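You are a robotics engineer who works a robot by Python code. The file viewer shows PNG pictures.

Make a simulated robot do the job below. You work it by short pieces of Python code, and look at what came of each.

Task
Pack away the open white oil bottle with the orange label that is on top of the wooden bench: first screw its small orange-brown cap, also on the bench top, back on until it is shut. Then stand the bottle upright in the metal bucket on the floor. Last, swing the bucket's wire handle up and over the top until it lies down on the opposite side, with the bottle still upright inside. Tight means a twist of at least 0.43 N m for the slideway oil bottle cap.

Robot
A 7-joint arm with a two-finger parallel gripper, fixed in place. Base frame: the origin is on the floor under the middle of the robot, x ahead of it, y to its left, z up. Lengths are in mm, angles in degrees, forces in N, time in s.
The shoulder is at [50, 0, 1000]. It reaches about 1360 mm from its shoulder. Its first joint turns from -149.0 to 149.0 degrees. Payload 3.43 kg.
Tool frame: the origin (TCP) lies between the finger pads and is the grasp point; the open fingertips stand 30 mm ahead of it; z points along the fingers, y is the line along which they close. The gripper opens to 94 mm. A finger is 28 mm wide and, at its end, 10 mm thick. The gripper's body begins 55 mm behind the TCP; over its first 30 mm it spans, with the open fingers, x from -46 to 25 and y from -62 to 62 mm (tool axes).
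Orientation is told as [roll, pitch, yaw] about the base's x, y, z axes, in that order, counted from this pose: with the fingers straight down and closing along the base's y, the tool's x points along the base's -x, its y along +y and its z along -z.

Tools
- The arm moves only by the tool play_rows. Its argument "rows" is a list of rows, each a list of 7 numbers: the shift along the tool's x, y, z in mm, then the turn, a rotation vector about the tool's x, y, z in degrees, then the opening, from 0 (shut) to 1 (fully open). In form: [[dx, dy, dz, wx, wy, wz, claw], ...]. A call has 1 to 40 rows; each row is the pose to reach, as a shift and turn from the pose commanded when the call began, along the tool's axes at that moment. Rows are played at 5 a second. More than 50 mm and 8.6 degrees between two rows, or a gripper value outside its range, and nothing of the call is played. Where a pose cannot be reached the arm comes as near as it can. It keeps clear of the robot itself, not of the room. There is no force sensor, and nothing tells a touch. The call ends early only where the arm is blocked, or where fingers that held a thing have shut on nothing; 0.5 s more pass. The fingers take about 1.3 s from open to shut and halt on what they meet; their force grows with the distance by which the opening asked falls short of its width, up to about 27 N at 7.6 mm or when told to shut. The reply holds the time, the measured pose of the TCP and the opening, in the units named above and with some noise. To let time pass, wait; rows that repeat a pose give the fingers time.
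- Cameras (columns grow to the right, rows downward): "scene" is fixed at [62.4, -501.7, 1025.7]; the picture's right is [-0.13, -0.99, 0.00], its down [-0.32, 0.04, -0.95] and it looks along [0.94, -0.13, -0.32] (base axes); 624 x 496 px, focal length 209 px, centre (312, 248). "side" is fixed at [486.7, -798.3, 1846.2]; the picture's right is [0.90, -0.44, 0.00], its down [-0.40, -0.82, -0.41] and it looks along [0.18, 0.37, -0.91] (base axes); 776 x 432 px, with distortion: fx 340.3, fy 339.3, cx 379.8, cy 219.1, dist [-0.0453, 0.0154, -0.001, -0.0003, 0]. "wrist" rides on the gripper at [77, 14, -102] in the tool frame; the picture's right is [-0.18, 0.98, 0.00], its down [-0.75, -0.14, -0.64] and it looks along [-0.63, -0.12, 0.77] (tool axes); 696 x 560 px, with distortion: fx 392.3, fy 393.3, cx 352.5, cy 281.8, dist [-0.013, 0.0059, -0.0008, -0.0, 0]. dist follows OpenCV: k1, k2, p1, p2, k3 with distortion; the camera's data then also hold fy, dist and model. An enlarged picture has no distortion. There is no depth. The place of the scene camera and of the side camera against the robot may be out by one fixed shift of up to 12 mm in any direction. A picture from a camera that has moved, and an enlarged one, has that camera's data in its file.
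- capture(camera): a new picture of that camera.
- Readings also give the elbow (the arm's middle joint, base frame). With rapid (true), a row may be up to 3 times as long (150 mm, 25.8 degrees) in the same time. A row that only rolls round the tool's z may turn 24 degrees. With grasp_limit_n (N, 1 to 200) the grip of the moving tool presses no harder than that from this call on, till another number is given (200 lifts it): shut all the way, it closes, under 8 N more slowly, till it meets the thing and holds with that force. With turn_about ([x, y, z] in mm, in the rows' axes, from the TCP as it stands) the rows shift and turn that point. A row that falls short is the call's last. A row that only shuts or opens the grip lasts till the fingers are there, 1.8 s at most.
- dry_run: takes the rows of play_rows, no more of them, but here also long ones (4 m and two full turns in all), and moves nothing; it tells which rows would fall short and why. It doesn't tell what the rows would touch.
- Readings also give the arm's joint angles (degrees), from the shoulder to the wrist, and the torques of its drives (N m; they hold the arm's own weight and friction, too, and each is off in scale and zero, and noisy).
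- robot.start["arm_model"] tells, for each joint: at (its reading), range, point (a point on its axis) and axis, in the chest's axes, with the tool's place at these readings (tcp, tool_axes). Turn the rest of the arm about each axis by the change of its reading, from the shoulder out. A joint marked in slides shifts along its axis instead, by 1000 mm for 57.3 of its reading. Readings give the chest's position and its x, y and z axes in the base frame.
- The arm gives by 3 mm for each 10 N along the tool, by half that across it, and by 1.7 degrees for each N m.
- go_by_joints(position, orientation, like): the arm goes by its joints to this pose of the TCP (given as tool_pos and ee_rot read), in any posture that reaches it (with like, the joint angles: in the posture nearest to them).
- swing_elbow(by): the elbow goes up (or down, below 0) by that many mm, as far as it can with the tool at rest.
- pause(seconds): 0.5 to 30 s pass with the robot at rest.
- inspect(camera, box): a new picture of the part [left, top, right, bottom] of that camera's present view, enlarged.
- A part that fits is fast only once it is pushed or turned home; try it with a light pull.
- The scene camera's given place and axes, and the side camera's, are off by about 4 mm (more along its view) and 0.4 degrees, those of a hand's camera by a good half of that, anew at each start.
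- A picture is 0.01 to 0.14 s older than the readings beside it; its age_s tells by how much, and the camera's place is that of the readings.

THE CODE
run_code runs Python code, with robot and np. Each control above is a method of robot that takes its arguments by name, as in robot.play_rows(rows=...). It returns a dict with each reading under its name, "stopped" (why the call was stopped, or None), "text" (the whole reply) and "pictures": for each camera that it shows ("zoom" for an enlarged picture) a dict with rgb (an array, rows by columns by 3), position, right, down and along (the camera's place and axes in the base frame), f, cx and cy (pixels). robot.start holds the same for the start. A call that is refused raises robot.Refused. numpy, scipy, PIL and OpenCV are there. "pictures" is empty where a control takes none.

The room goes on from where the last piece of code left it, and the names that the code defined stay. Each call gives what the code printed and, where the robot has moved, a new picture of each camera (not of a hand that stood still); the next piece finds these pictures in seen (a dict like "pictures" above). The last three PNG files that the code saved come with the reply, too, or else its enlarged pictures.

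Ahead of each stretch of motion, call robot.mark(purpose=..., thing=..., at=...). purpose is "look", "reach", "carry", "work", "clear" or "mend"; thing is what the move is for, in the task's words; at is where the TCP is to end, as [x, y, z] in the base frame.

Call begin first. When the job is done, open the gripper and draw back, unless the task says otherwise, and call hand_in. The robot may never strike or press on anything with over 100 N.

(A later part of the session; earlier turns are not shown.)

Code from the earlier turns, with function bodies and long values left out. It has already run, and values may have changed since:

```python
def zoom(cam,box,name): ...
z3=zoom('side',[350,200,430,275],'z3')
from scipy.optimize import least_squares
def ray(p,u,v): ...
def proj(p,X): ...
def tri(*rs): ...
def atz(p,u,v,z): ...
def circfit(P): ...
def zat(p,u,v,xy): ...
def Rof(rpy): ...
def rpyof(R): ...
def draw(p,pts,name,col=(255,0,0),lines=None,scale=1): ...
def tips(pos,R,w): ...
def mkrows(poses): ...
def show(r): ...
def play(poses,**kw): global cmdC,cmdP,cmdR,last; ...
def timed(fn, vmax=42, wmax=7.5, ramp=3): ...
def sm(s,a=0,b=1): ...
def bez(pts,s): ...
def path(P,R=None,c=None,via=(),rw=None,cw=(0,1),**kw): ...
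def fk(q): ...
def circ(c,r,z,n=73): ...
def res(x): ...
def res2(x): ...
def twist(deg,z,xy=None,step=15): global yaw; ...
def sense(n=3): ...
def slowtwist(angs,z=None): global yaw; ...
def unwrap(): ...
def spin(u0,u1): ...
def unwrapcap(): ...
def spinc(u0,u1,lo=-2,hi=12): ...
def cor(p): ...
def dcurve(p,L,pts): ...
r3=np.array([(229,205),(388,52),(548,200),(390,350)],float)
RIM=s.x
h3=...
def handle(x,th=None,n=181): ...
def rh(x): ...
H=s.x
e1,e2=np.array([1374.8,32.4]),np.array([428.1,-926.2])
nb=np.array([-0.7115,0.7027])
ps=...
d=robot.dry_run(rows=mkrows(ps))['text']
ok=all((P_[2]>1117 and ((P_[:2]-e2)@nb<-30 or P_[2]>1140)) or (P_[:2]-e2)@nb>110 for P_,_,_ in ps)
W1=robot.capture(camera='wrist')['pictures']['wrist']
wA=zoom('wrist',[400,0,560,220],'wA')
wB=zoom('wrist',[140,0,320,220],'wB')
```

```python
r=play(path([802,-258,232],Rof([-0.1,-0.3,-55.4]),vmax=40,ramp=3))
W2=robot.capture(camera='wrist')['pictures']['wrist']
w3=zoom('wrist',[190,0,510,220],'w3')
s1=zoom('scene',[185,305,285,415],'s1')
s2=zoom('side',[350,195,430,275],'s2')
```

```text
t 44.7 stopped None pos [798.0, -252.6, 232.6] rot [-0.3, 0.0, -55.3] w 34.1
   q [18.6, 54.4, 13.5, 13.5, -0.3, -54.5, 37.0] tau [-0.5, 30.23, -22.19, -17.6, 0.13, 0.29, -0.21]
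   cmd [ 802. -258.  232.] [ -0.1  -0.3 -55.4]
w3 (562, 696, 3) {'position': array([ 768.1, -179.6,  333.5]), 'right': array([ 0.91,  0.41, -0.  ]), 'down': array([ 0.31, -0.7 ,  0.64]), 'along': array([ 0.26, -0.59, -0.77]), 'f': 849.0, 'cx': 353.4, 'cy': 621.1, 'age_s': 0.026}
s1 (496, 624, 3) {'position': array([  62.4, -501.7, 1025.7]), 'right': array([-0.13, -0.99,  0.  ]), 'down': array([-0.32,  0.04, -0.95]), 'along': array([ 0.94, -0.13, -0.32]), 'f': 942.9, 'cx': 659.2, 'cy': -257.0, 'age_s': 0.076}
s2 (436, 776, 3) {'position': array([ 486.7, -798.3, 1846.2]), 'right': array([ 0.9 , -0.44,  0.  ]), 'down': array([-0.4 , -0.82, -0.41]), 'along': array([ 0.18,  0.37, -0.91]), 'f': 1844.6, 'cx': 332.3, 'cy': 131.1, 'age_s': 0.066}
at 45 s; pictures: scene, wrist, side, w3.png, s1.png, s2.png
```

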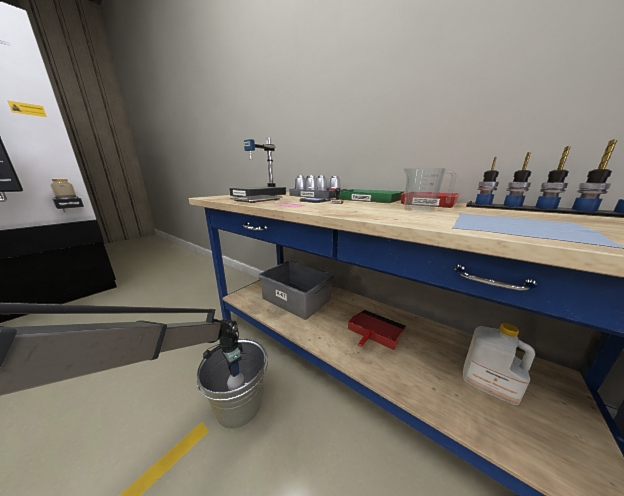

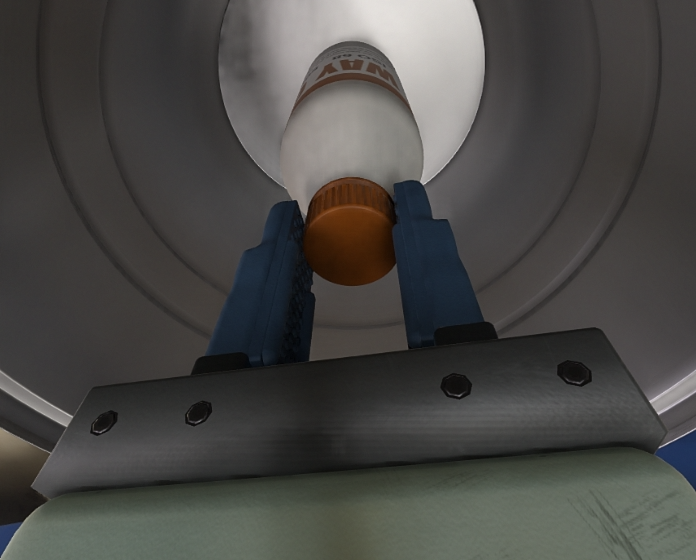

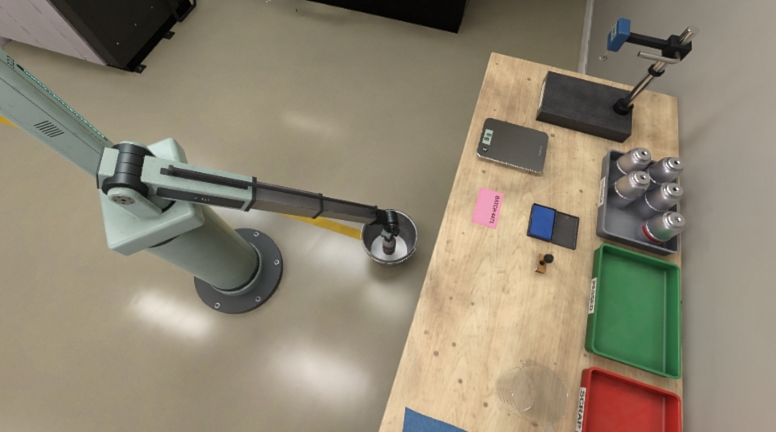

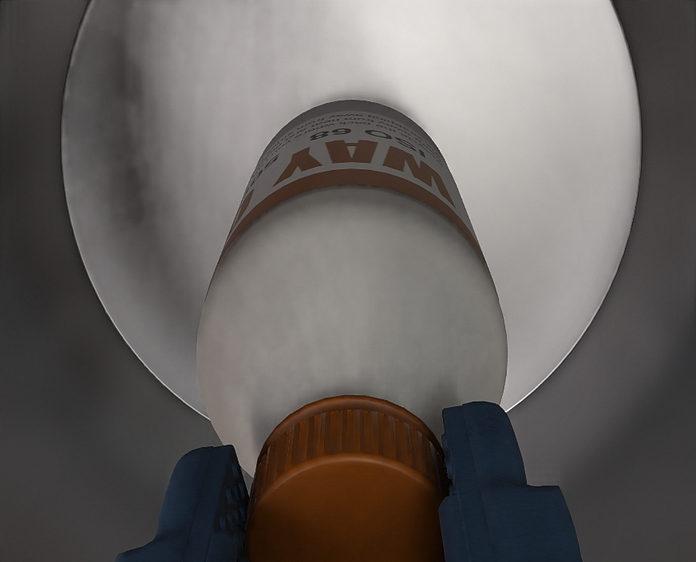

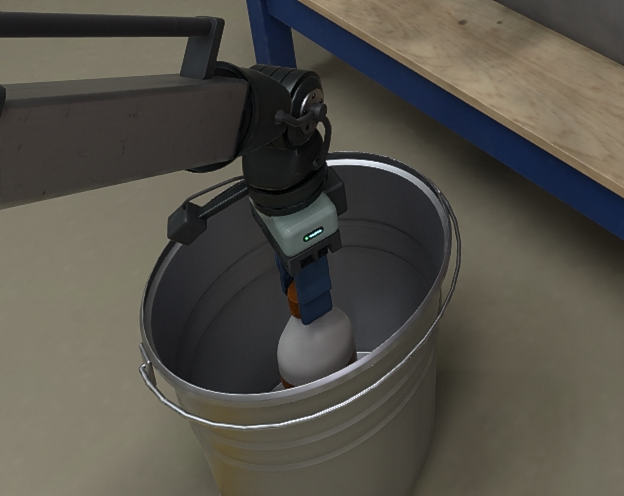

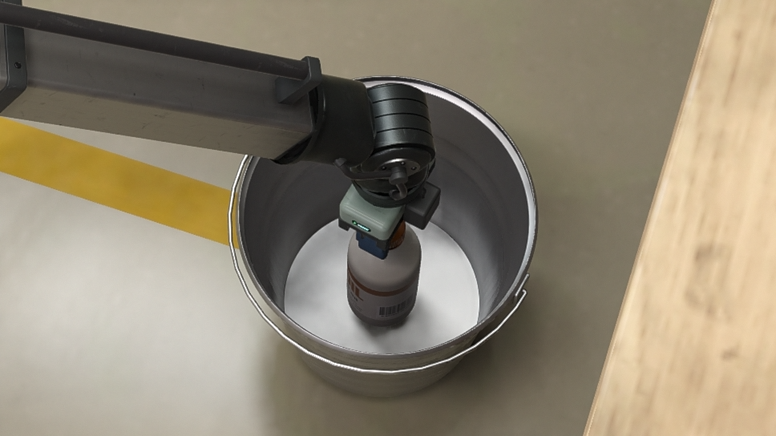

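```python
print(fk(last['joint angles'])[0],rpyof(fk(last['joint angles'])[1]))
fa=[(wA,[(202,0),(212,85),(203,150),(183,202),(158,241)]),(wB,[(455,0),(445,80),(456,152),(481,210),(518,257)])]
fb=[(w3,[(91,0),(61,135),(75,238),(120,332),(205,416),(612,0),(640,140),(616,270),(560,360),(510,408)])]
for z in (0,4,8,12):
    print(z,circfit([atz(p,u,v,z) for p,L in fa for u,v in L]),circfit([atz(p,u,v,z) for p,L in fb for u,v in L]))
ra=[(wA,[(459,0),(465,85),(455,205),(418,315),(360,420),(290,495),(228,548)]),(wB,[(173,100),(187,225),(227,330),(293,435),(370,510),(440,560)])]
for z in (244,248,252,256):
    c,rr,e=circfit([atz(p,u,v,z) for p,L in ra for u,v in L])
    print(z,c,rr,e,[np.linalg.norm(atz(W2,u,v,z)[:2]-c) for u,v in [(0,424),(48,452),(695,424),(664,445)]])
```

```text
[ 797.84 -252.62  234.64] [ -0.26  -0.07 -55.42]
0 (array([ 801.02, -260.31]), np.float64(103.37160400191974), np.float64(0.18715645369068357)) (array([ 800.01, -257.15]), np.float64(103.0534312683993), np.float64(0.2254363608442157))
4 (array([ 800.82, -259.77]), np.float64(102.67467763076301), np.float64(0.1858946539017753)) (array([ 799.63, -256.22]), np.float64(101.81740810476181), np.float64(0.22273247645626965))
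8 (array([ 800.63, -259.22]), np.float64(101.97775125960383), np.float64(0.18463285411284786)) (array([ 799.25, -255.29]), np.float64(100.58138494112393), np.float64(0.2200285920683279))
12 (array([ 800.43, -258.67]), np.float64(101.28082488844953), np.float64(0.18337105432395318)) (array([ 798.86, -254.36]), np.float64(99.34536177748494), np.float64(0.21732470768038742))
244 [ 800.34 -261.13] 145.112401499712 0.677168056119063 [np.float64(165.4854537072968), np.float64(170.26551114360043), np.float64(164.83481730851014), np.float64(169.5044941112907)]
248 [ 800.01 -260.19] 143.45065055210586 0.6694134834752872 [np.float64(156.8175282729174), np.float64(160.99125596372633), np.float64(156.37702713328167), np.float64(160.55104043639398)]
252 [ 799.69 -259.25] 141.78889960450087 0.6616589108315096 [np.float64(148.19867294655253), np.float64(151.75696335491364), np.float64(147.97140984816946), np.float64(151.64360403065362)]
256 [ 799.36 -258.32] 140.1271486568952 0.6539043381876902 [np.float64(139.63797426626635), np.float64(142.57039866245665), np.float64(139.62738824945933), np.float64(142.7907969671561)]
at 45 s; pictures: none, as the robot has not moved
```

```python
cmdP=np.array([798.,-252.6,233.]);cmdR=Rof([-0.28,-0.03,-55.35])
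r=play([(np.array([798.,-252.6,z]),Rof([0,0,-55.4]),0.0) for z in (229,224,220,218,217)])
w3=zoom('wrist',[190,0,510,220],'w3')
```

```text
t 45.9 stopped None pos [799.3, -253.3, 221.6] rot [0.1, -0.1, -55.4] w 34.1
   q [18.7, 53.7, 13.8, 13.8, 0.1, -53.6, 36.7] tau [-1.04, 23.67, -17.05, -11.19, 0.14, 0.43, -0.12]
   cmd [ 798.  -252.6  217. ] [  0.    0.  -55.4]
w3 (562, 696, 3) {'position': array([ 767.3, -181. ,  320.4]), 'right': array([0.91, 0.41, 0.  ]), 'down': array([ 0.31, -0.7 ,  0.64]), 'along': array([ 0.26, -0.59, -0.77]), 'f': 849.0, 'cx': 353.4, 'cy': 621.1, 'age_s': 0.027}
at 46 s; pictures: scene, wrist, side, w3.png
```

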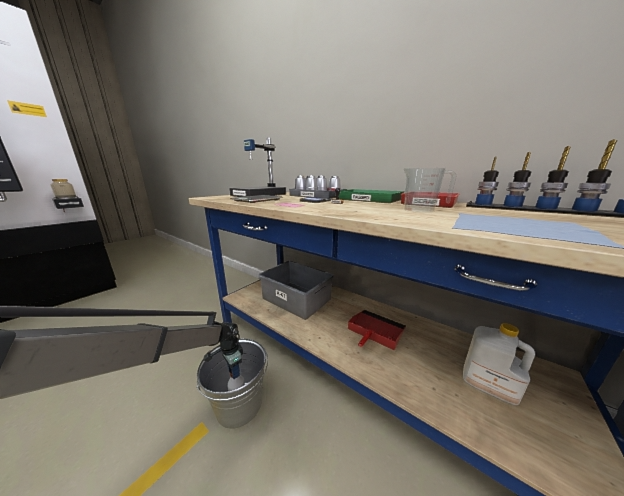

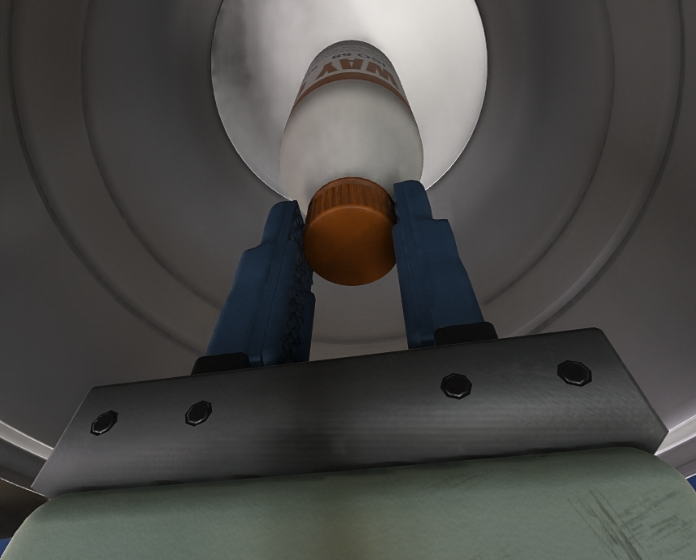

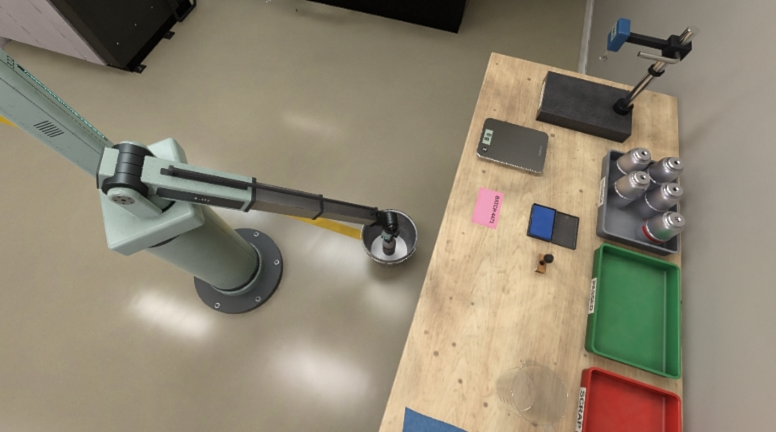

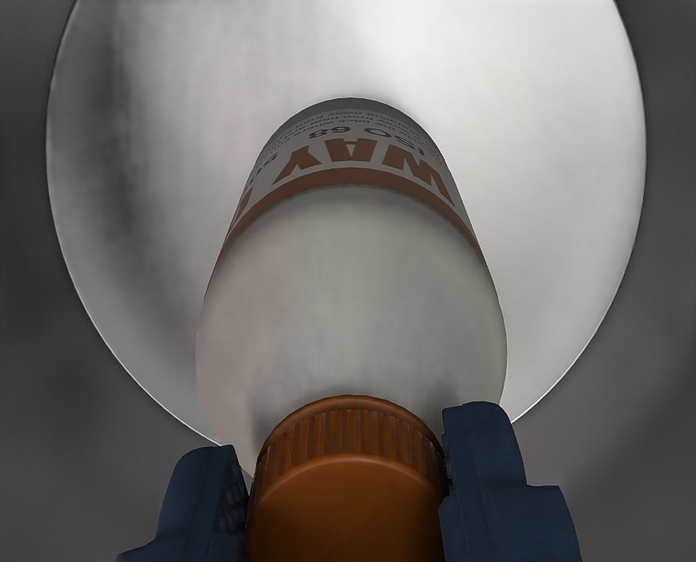

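```python
Cb=np.array([800.5,-256.]);AZ=214.56
def frame(al,az=None):
    az=np.radians(AZ if az is None else az);u=np.array([np.cos(az),np.sin(az),0]);a=np.radians(al)
    d=-u*np.sin(a)-np.array([0,0,1])*np.cos(a);x=np.array([u[1],-u[0],0]);return np.c_[x,np.cross(d,x),d]
def pl(r_,z):
    az=np.radians(AZ);return np.array([Cb[0]+r_*np.cos(az),Cb[1]+r_*np.sin(az),z])
def rz(X):
    az=np.radians(AZ);X=np.atleast_2d(X);return np.c_[(X[:,:2]-Cb)@[np.cos(az),np.sin(az)],X[:,2]]
def handpts(P_,R_,w):
    L=[[x,s*y,z] for s in(1,-1) for x in(-14,0,14) for z in np.arange(-55,30.1,2.5) for y in (w/2,w/2+5,w/2+(10 if z>0 else 16))]
    L+=[[x,y,z] for x in(-46,0,25) for y in np.arange(-62,63,15.5) for z in(-55,-85)]
    return P_+np.array(L)@R_.T
def rimclear(P_,R_,w,zr=257,rr=140):
    X=handpts(P_,R_,w);q=np.linalg.norm(X[:,:2]-Cb,axis=1)
    return np.hypot(np.maximum(0,np.maximum(q-rr,rr-12-q)),np.maximum(0,X[:,2]-zr)).min()
print(rpyof(frame(0)))
Ra=frame(55);Ppre=pl(149.5,241)-Ra@np.array([0,-15.5,18+40])
robot.mark(purpose='clear',thing='white oil bottle',at=[798,-252.6,260])
r=play([(np.array([798.,-252.6,219.5]),cmdR,0.0),(np.array([798.,-252.6,219.5]),cmdR,0.5)])
ps=path(Ppre,Ra,0.5,via=[cmdP+[0,0,110],pl(20,360),pl(170,350)],rw=(0.12,1),vmax=34,wmax=7)
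cl=[round(rimclear(P_,R_,47),1) for P_,R_,_ in ps];print(cl,[rz(p[0])[0].round() for p in ps])
d=robot.dry_run(rows=mkrows(ps))['text'];print(len(ps),d)
if min(cl)>15 and 'every row' in d:
    robot.mark(purpose='reach',thing="bucket's wire handle",at=[float(v) for v in Ppre+Ra@[0,0,40]])
    r=play(ps)
    W3=robot.capture(camera='wrist')['pictures']['wrist']
    s1=zoom('scene',[185,325,295,435],'s1')
    s2=zoom('side',[335,200,430,290],'s2')
```

```text
[  0.     0.   -55.44]
t 46.8 stopped None pos [800.7, -254.1, 220.1] rot [0.1, -0.1, -55.4] w 47.4
   q [18.7, 53.7, 13.8, 13.8, 0.0, -53.6, 36.7] tau [-0.54, 27.13, -21.08, -14.91, 0.13, 0.4, -0.31]
   cmd [ 798.  -252.6  219.5] [  0.    0.  -55.4]
[np.float64(58.9), np.float64(67.2), np.float64(82.8), np.float64(81.8), np.float64(75.3), np.float64(67.7), np.float64(58.7), np.float64(48.6), np.float64(38.6), np.float64(30.9), np.float64(25.0), np.float64(29.0), np.float64(34.2), np.float64(33.6)] [array([  0., 228.]), array([  1., 244.]), array([  3., 268.]), array([ 12., 299.]), array([ 28., 321.]), array([ 45., 331.]), array([ 64., 337.]), array([ 84., 339.]), array([105., 338.]), array([129., 333.]), array([156., 322.]), array([176., 307.]), array([185., 294.]), array([188., 287.])]
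14 would fall short: row 11, 12, 13, 14 (row 11: the arm would meet the robot's body; short by 8.0 mm and 2.0 degrees; no clear posture reaches the last pose from here; it does with the tool turned by [-17.0, 25.0, 0.0] degrees about the base axes)
at 47 s; pictures: scene, wrist, side
```

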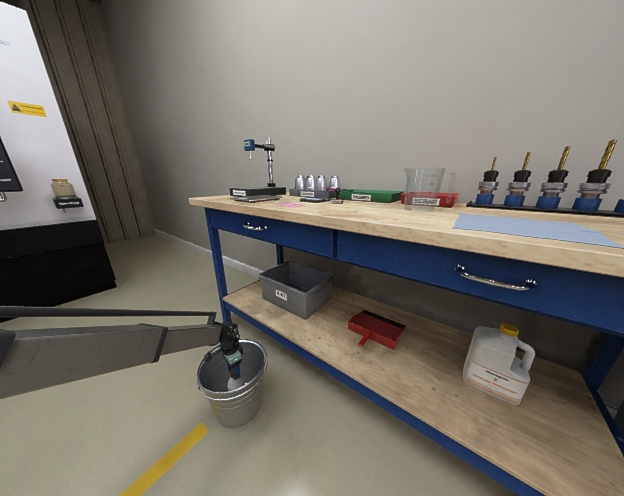

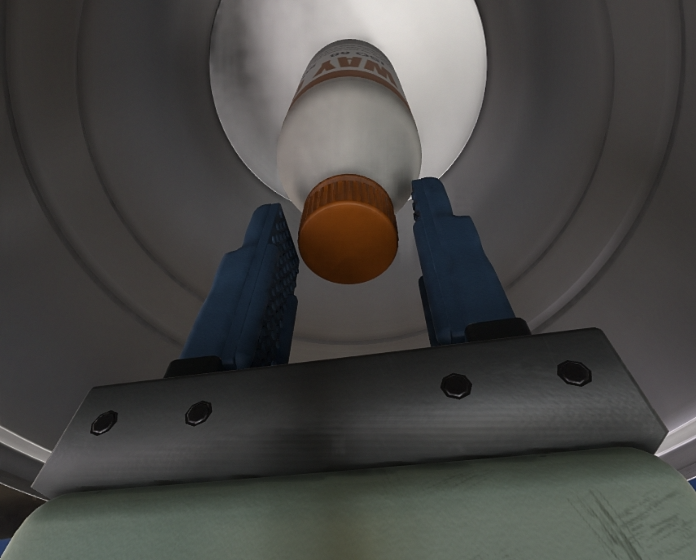

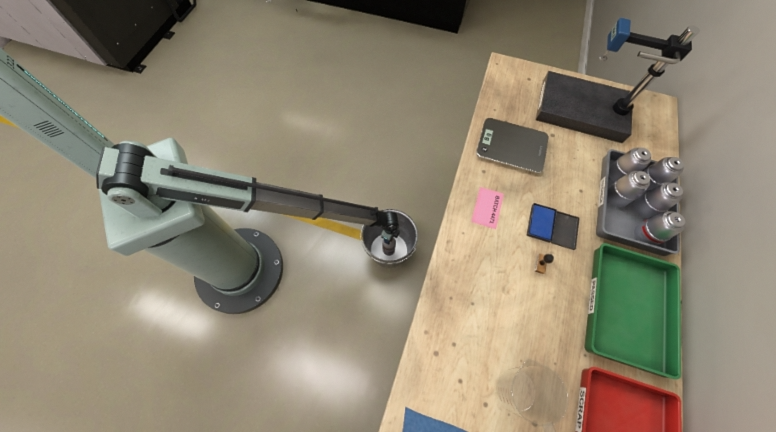

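```python
def wristc(P_,R_):
    w=P_-R_[:,2]*200;v=w-[50,0,1000]
    return w,np.degrees(np.arctan2(-v[1],v[0])),np.degrees(np.arctan2(np.hypot(*v[:2]),-v[2])),np.linalg.norm(v)
for p in ps[8:12]: print(wristc(p[0],p[1]))
for az in (214.56,225,235,245):
    for al in (35,45,55):
        R_=frame(al,az);wp=np.r_[Cb+149*np.array([np.cos(np.radians(az)),np.sin(np.radians(az))]),241]
        P1=wp-R_@[0,-15.5,58];P2=wp-R_@[0,-15.5,18]-[0,0,4]
        pp=path(P1,R_,0.5,via=[cmdP+[0,0,110],pl(20,360),P1+[0,0,70]],rw=(0.12,1),vmax=40,wmax=8)+[(P2,R_,0.5)]
        w=wristc(P2,R_)
        print(az,al,w[0].round(),np.round(w[1:],1),'bench',round((wristc(P1,R_)[0][:2]-e2)@nb),len(pp),robot.dry_run(rows=mkrows(pp))['text'][:130])
```

```text
(array([ 616.78, -381.92,  499.58]), np.float64(33.97399453534158), np.float64(53.78846322921696), np.float64(847.072528451606))
(array([ 582.48, -405.87,  479.92]), np.float64(37.31531749520591), np.float64(52.160064054474184), np.float64(847.7922537220381))
(array([ 547.19, -430.39,  452.38]), np.float64(40.88087340213723), np.float64(50.21386086573274), np.float64(855.7638380353451))
(array([ 523.8 , -446.58,  426.93]), np.float64(43.30597106369743), np.float64(48.64687447219015), np.float64(867.3740145345162))
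214.56 35 [ 585. -404.  424.] [ 37.1  49.4 883.8] bench 259 12 every row is in reach
214.56 45 [ 560. -422.  402.] [ 39.6  47.9 891.8] bench 266 13 would fall short: row 11, 12, 13 (row 11: the arm would meet the robot's body; short by 20.0 mm and 2.0 degrees; no clear posture 
214.56 55 [ 538. -437.  375.] [ 41.8  46.3 905.5] bench 272 14 would fall short: row 11, 12, 13, 14 (row 11: the arm would meet the robot's body; short by 29.0 mm and 6.0 degrees; no clear post
225 35 [ 616. -441.  424.] [ 37.9  51.3 919.5] bench 208 12 every row is in reach
225 45 [ 594. -463.  402.] [ 40.4  50.1 931.3] bench 208 13 would fall short: row 13 (row 13: the arm would meet the robot's body; short by 28.0 mm and 0.0 degrees; no clear posture reaches 
225 55 [ 575. -481.  375.] [ 42.5  48.7 947.9] bench 208 14 would fall short: row 12, 13, 14 (row 12: the arm would meet the robot's body; short by 16.0 mm and 2.0 degrees; no clear posture 
235 35 [ 651. -470.  424.] [ 38.   53.  955.5] bench 158 12 every row is in reach
235 45 [ 633. -495.  402.] [ 40.4  52.  970.9] bench 152 13 every row is in reach
235 55 [ 618. -517.  375.] [ 42.3  50.8 990.2] bench 147 14 would fall short: row 14 (row 14: the arm would meet the robot's body; short by 5.0 mm and 0.0 degrees; no clear posture reaches t
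245 35 [ 690. -493.  424.] [ 37.6  54.5 991.9] bench 110 13 every row is in reach
245 45 [ 677. -521.  402.] [  39.7   53.7 1010.9] bench 98 13 every row is in reach
245 55 [ 666. -545.  375.] [  41.5   52.7 1033. ] bench 88 14 every row is in reach
at 47 s; pictures: scene, wrist, side
```

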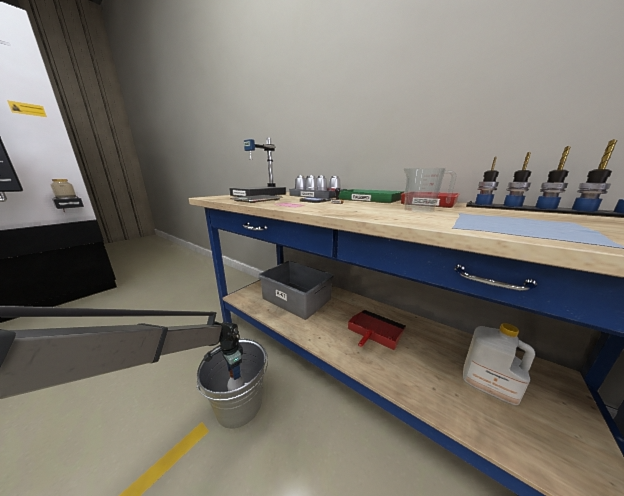

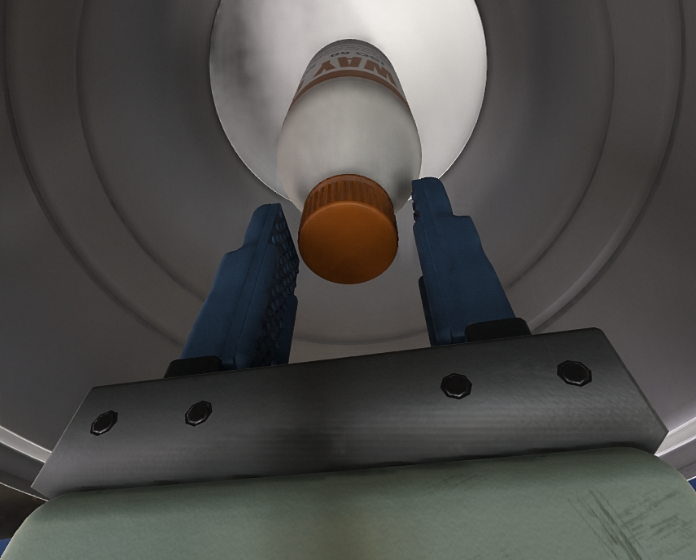

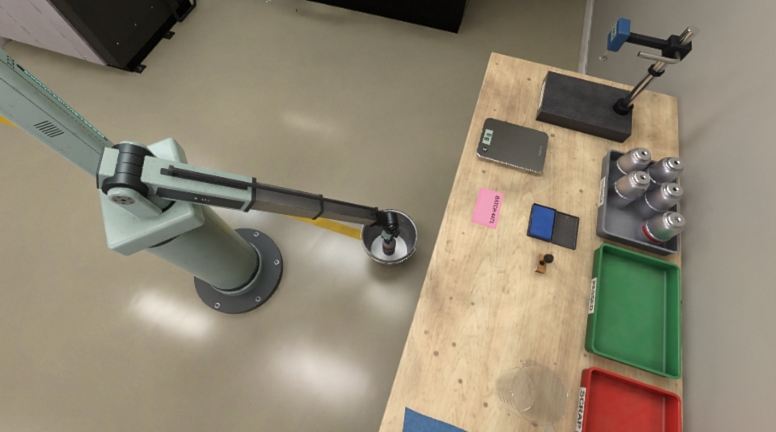

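```python
cmdP=np.array([799.8,-253.7,219.8]);cmdR=Rof([0.08,-0.1,-55.4])
Ra=frame(33);Ppre=pl(149.5,241)-Ra@np.array([0,-14,52])
ps=path(Ppre,Ra,0.5,via=[cmdP+[0,0,110],pl(20,350),pl(160,350)],rw=(0.12,1),vmax=34,wmax=7)
cl=[float(round(rimclear(P_,R_,47),1)) for P_,R_,_ in ps];print(cl)
d=robot.dry_run(rows=mkrows(ps))['text'];print(len(ps),d)
if min(cl)>12 and 'every row' in d:
    robot.mark(purpose='reach',thing="bucket's wire handle",at=[float(v) for v in Ppre+Ra@[0,0,38]])
    r=play(ps)
    W3=robot.capture(camera='wrist')['pictures']['wrist']
    s1=zoom('scene',[185,325,295,435],'s1')
    s2=zoom('side',[335,200,430,290],'s2')
    H2=H.copy();H2[:3]=[*Cb,241]
    draw(W3,None,'wC',lines=[circ(Cb,140,256),handle(H2)],scale=1.6)
```

```text
[58.1, 67.7, 84.1, 81.3, 69.5, 53.6, 38.5, 29.2, 26.9, 28.1, 22.9]
11 every row is in reach
t 49.5 stopped None pos [662.9, -349.9, 291.8] rot [33.2, 0.2, -55.5] w 47.4
   q [38.2, 50.9, 10.2, 10.2, 43.6, -49.4, -11.6] tau [-1.83, 23.3, -22.15, -16.1, 0.54, 0.12, -0.2]
   cmd [ 663.73 -350.21  292.24] [ 33.     0.   -55.44]
s1 (496, 624, 3) {'position': array([  62.4, -501.7, 1025.7]), 'right': array([-0.13, -0.99,  0.  ]), 'down': array([-0.32,  0.04, -0.95]), 'along': array([ 0.94, -0.13, -0.32]), 'f': 942.9, 'cx': 636.7, 'cy': -347.2, 'age_s': 0.098}
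s2 (436, 776, 3) {'position': array([ 486.7, -798.3, 1846.2]), 'right': array([ 0.9 , -0.44,  0.  ]), 'down': array([-0.4 , -0.82, -0.41]), 'along': array([ 0.18,  0.37, -0.91]), 'f': 1638.1, 'cx': 374.8, 'cy': 92.2, 'age_s': 0.088}
at 49 s; pictures: scene, wrist, side, s1.png, s2.png, wC.png
```

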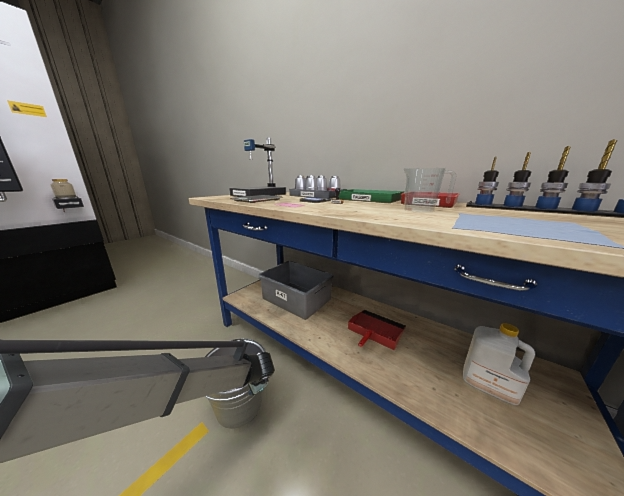

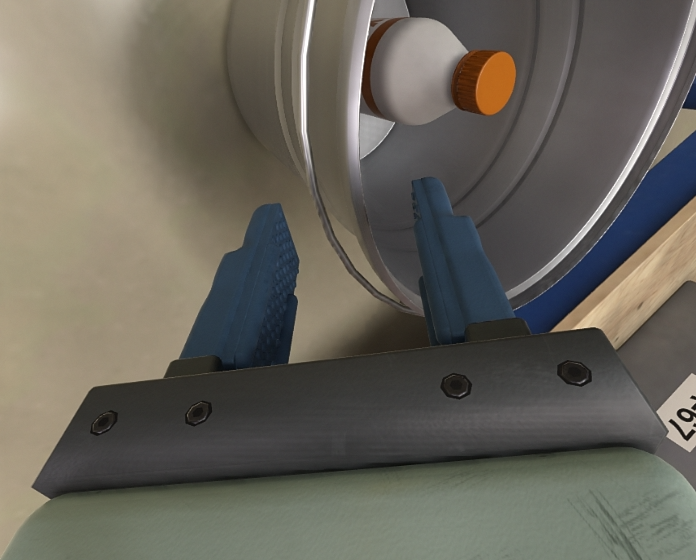

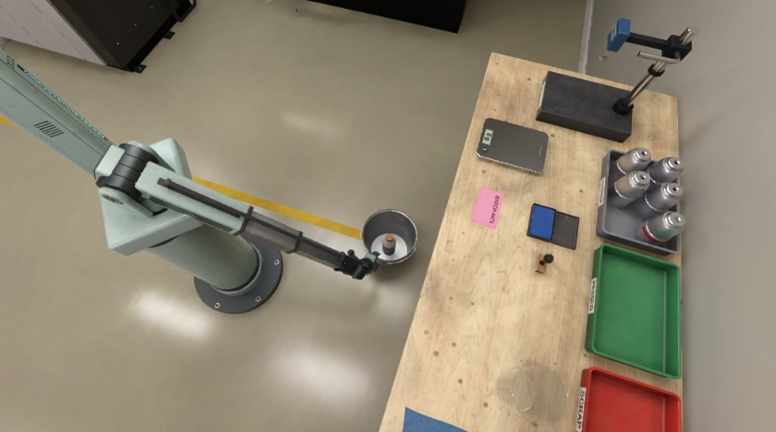

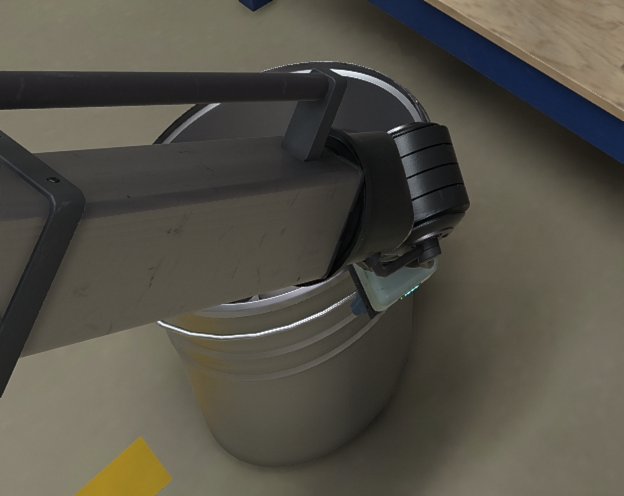

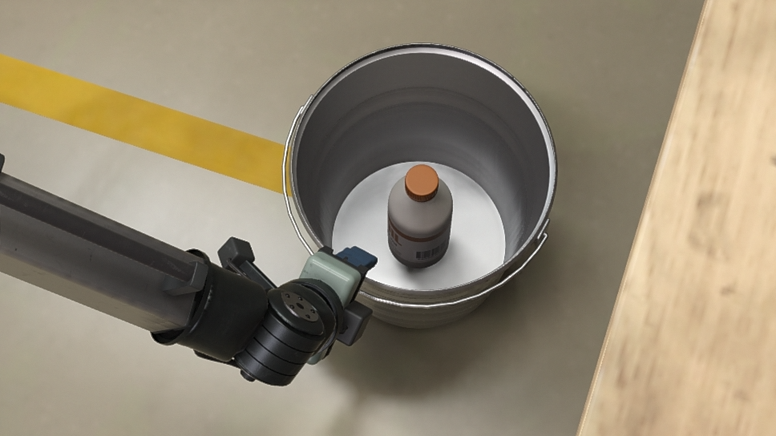

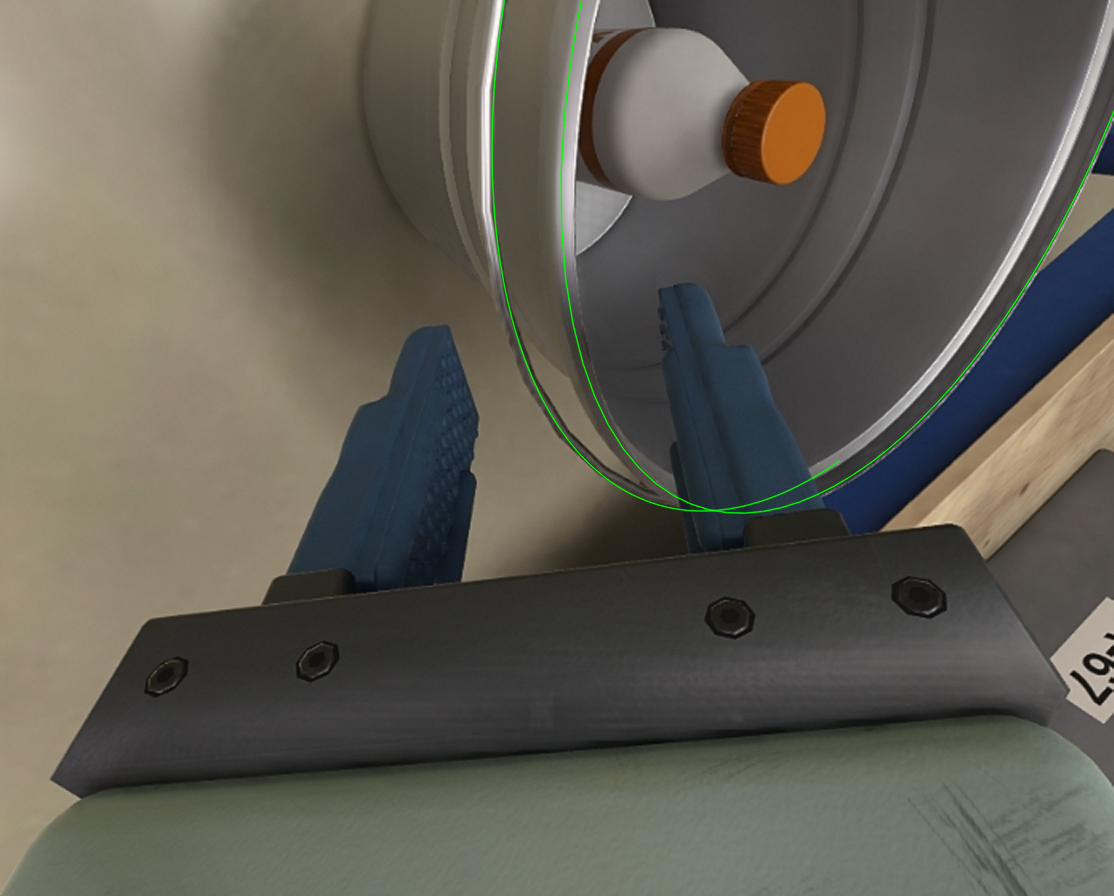

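```python
P=np.array(last['tool_pos']);R=Rof(last['ee_rot'])
def sh(p,o):
    q=dict(p);q['position']=np.array(p['position'])+np.r_[o[:2],0];return q
s=least_squares(lambda x:dcurve(sh(z3,x),circ(Cb,x[2],256,361),r3),[0,0,140]);print(s.x,s.fun);SO=s.x[:2]
s=least_squares(lambda x:dcurve(sh(z3,SO),handle([*Cb,241,AZ,0,x[0],x[1]]),h3),[147,150]);print(s.x,s.fun)
s4=zoom('side',[355,238,400,272],'s4')
draw(sh(s4,SO),None,'s4',lines=[circ(Cb,140,256),handle(H2)]+tips(P,R,47.4))
w4=zoom('wrist',[240,20,460,240],'w4')
```

```text
[ -5.45   1.91 138.5 ] [ 0.14 -0.16  0.14 -0.15]
[145.94 151.29] [-0.05  0.54  0.5   1.27  0.19 -0.22  0.6  -0.32 -0.32  0.49 -0.48 -0.14 -0.66  0.21 -0.46 -0.81 -0.33]
s4 (436, 776, 3) {'position': array([ 486.7, -798.3, 1846.2]), 'right': array([ 0.9 , -0.44,  0.  ]), 'down': array([-0.4 , -0.82, -0.41]), 'along': array([ 0.18,  0.37, -0.91]), 'f': 4331.6, 'cx': 417.2, 'cy': -240.9, 'age_s': 0.088}
w4 (562, 696, 3) {'position': array([ 584.4, -311.5,  384.8]), 'right': array([0.78, 0.32, 0.54]), 'down': array([ 0.04, -0.89,  0.46]), 'along': array([ 0.62, -0.34, -0.71]), 'f': 1000.1, 'cx': 354.2, 'cy': 668.0, 'age_s': 0.048}
at 49 s; pictures: s4.png, w4.png
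```

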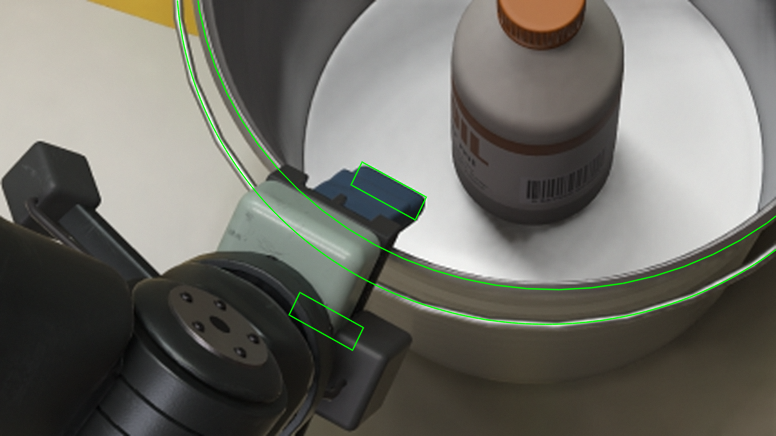

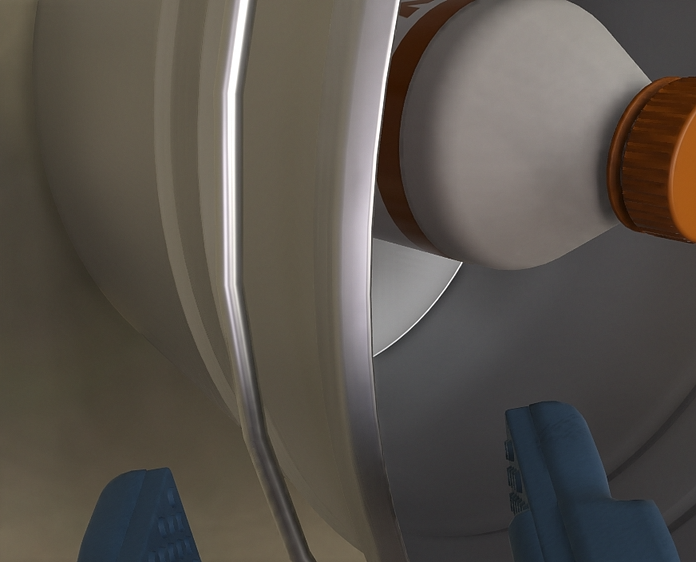

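```python
def tippose(r_,z,al=33,c=0.5,side=-1):
    R_=frame(al);return (pl(r_,z)-R_@np.array([0,side*(c*94+0.4)/2,30]),R_,c)
ps=[tippose(*a) for a in [(166,248.5),(160,239.5),(154,231),(149,227),(145.5,226.5),(144.5,229),(144.5,234),(144.5,241),(144.5,246)]]
d=robot.dry_run(rows=mkrows(ps))['text'];print(len(ps),d)
if 'every row' in d:
    robot.mark(purpose='work',thing="bucket's wire handle",at=[float(v) for v in ps[-1][0]])
    r=play(ps)
    W4=robot.capture(camera='wrist')['pictures']['wrist']
    draw(W4,None,'wC',lines=[circ(Cb,140,256),handle(H2,0),handle(H2,5)],scale=1.6)
    s4=zoom('side',[355,238,400,272],'s4')
    draw(sh(s4,SO),None,'s4',lines=[circ(Cb,140,256)]+tips(np.array(r['tool_pos']),Rof(r['ee_rot']),47.4))
```

```text
9 every row is in reach
t 51.5 stopped None pos [684.6, -333.9, 283.8] rot [33.0, 0.1, -55.4] w 47.2
   q [36.1, 50.9, 10.6, 10.6, 43.8, -48.1, -9.9] tau [-1.15, 23.14, -22.12, -17.5, 0.74, 0.01, -0.33]
   cmd [ 684.41 -335.96  284.07] [ 33.     0.   -55.44]
s4 (436, 776, 3) {'position': array([ 486.7, -798.3, 1846.2]), 'right': array([ 0.9 , -0.44,  0.  ]), 'down': array([-0.4 , -0.82, -0.41]), 'along': array([ 0.18,  0.37, -0.91]), 'f': 4331.6, 'cx': 417.2, 'cy': -240.9, 'age_s': 0.074}
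at 52 s; pictures: scene, wrist, side, wC.png, s4.png
```

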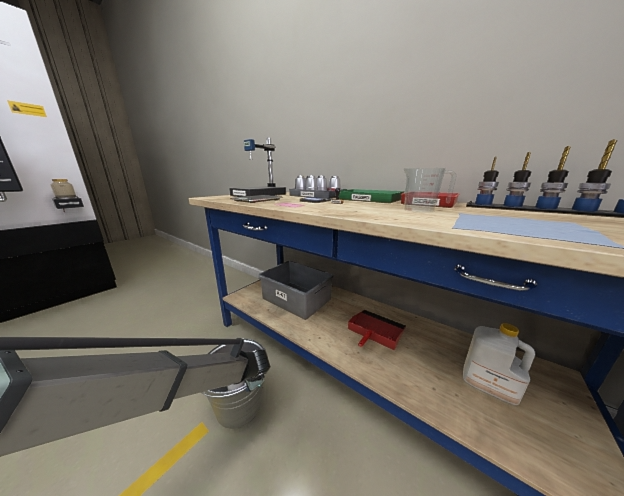

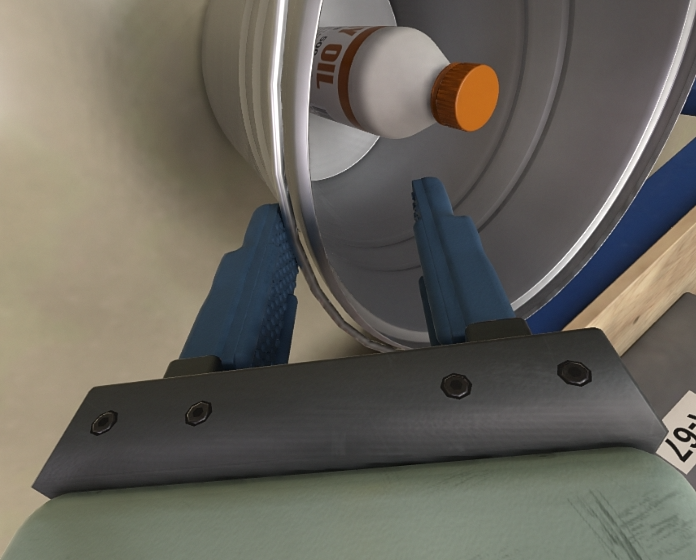

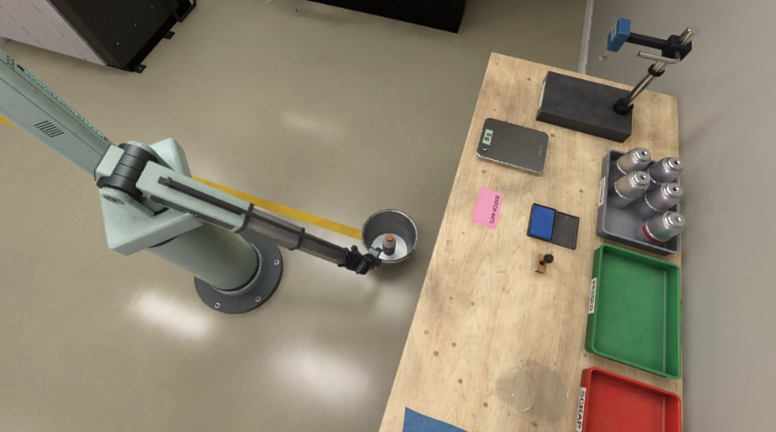

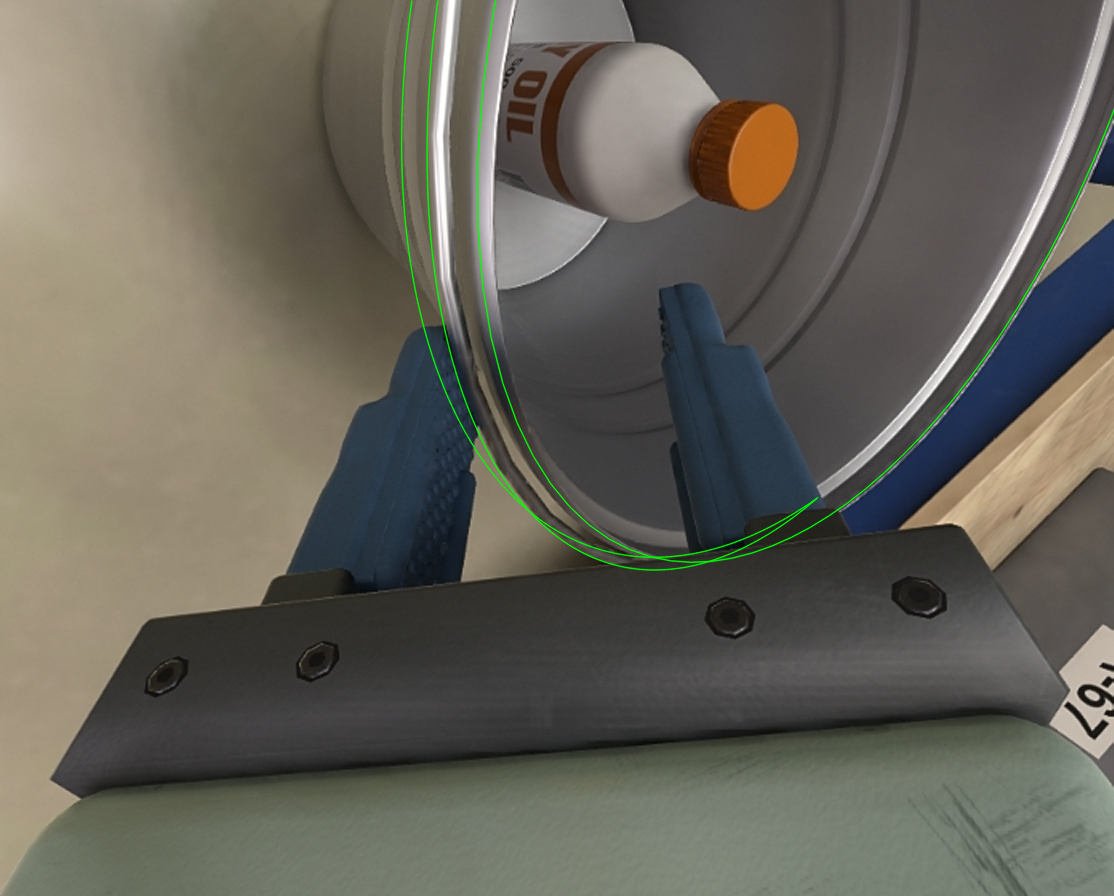

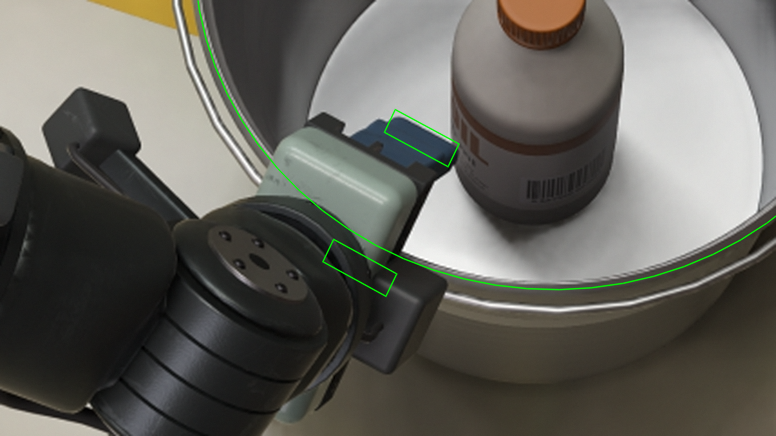

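```python
def alpha(th): return float(np.interp(th,[20,160],[33,-31]))
def wirepose(th,w,yw,zw):
    R_=frame(alpha(th));t=np.radians(th)
    return (pl(150.5*np.cos(t),241+150.5*np.sin(t))-R_@np.array([0,yw,zw]),R_,w/94)
def arc1(s):
    th=11+s*(135-11);w=47-33*sm(th,18,70)
    return wirepose(th,w,-(w/2-1.6)*(1-sm(th,70,100)),21.5-13*sm(th,11,32))
ps=[tippose(144.3,251),tippose(144,259)]+timed(arc1,vmax=20,ramp=2)
print([rz(p[0]+p[1]@[0,-p[2]*47,30])[0].round(1) for p in ps[:7]])
print([float(round(rimclear(p[0],p[1],p[2]*94),1)) for p in ps])
d=robot.dry_run(rows=mkrows(ps))['text'];print(len(ps),d)
if 'every row' in d:
    robot.mark(purpose='work',thing="bucket's wire handle",at=[float(v) for v in wirepose(180,47,22,18)[0]])
    r=play(ps)
    W5=robot.capture(camera='wrist')['pictures']['wrist']
    draw(W5,None,'wC',lines=[circ(Cb,140,256),handle(H2,135)],scale=1.6)
    s1=zoom('scene',[185,305,295,425],'s1')
    s4=zoom('side',[350,180,440,275],'s4')
    draw(sh(s4,SO),None,'s4',lines=[circ(Cb,140,256)])
```

```text
[array([144.1, 251.1]), array([143.8, 259.1]), array([142.7, 267.8]), array([136.4, 278.8]), array([124.2, 293.5]), array([112.9, 310.8]), array([ 99.5, 327.4])]
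[4.1, 4.4, 10.7, 17.1, 31.6, 49.8, 69.2, 88.0, 105.5, 121.1, 135.1, 148.0, 151.1, 138.8, 125.3, 111.1, 96.3, 81.0, 70.7, 65.6]
20 every row is in reach
t 56.0 stopped None pos [890.2, -194.6, 356.4] rot [-19.3, 0.1, -55.5] w 13.7
   q [10.0, 63.4, 14.8, 14.8, -13.6, -77.8, 50.1] tau [-1.14, 30.49, -14.98, -11.77, 0.05, -0.06, -0.13]
   cmd [ 890.48 -194.02  355.43] [-19.57   0.   -55.44]
s1 (496, 624, 3) {'position': array([  62.4, -501.7, 1025.7]), 'right': array([-0.13, -0.99,  0.  ]), 'down': array([-0.32,  0.04, -0.95]), 'along': array([ 0.94, -0.13, -0.32]), 'f': 864.3, 'cx': 609.6, 'cy': -235.6, 'age_s': 0.072}
s4 (436, 776, 3) {'position': array([ 486.7, -798.3, 1846.2]), 'right': array([ 0.9 , -0.44,  0.  ]), 'down': array([-0.4 , -0.82, -0.41]), 'along': array([ 0.18,  0.37, -0.91]), 'f': 1553.4, 'cx': 318.1, 'cy': 179.2, 'age_s': 0.062}
at 56 s; pictures: scene, wrist, side, wC.png, s1.png, s4.png
```

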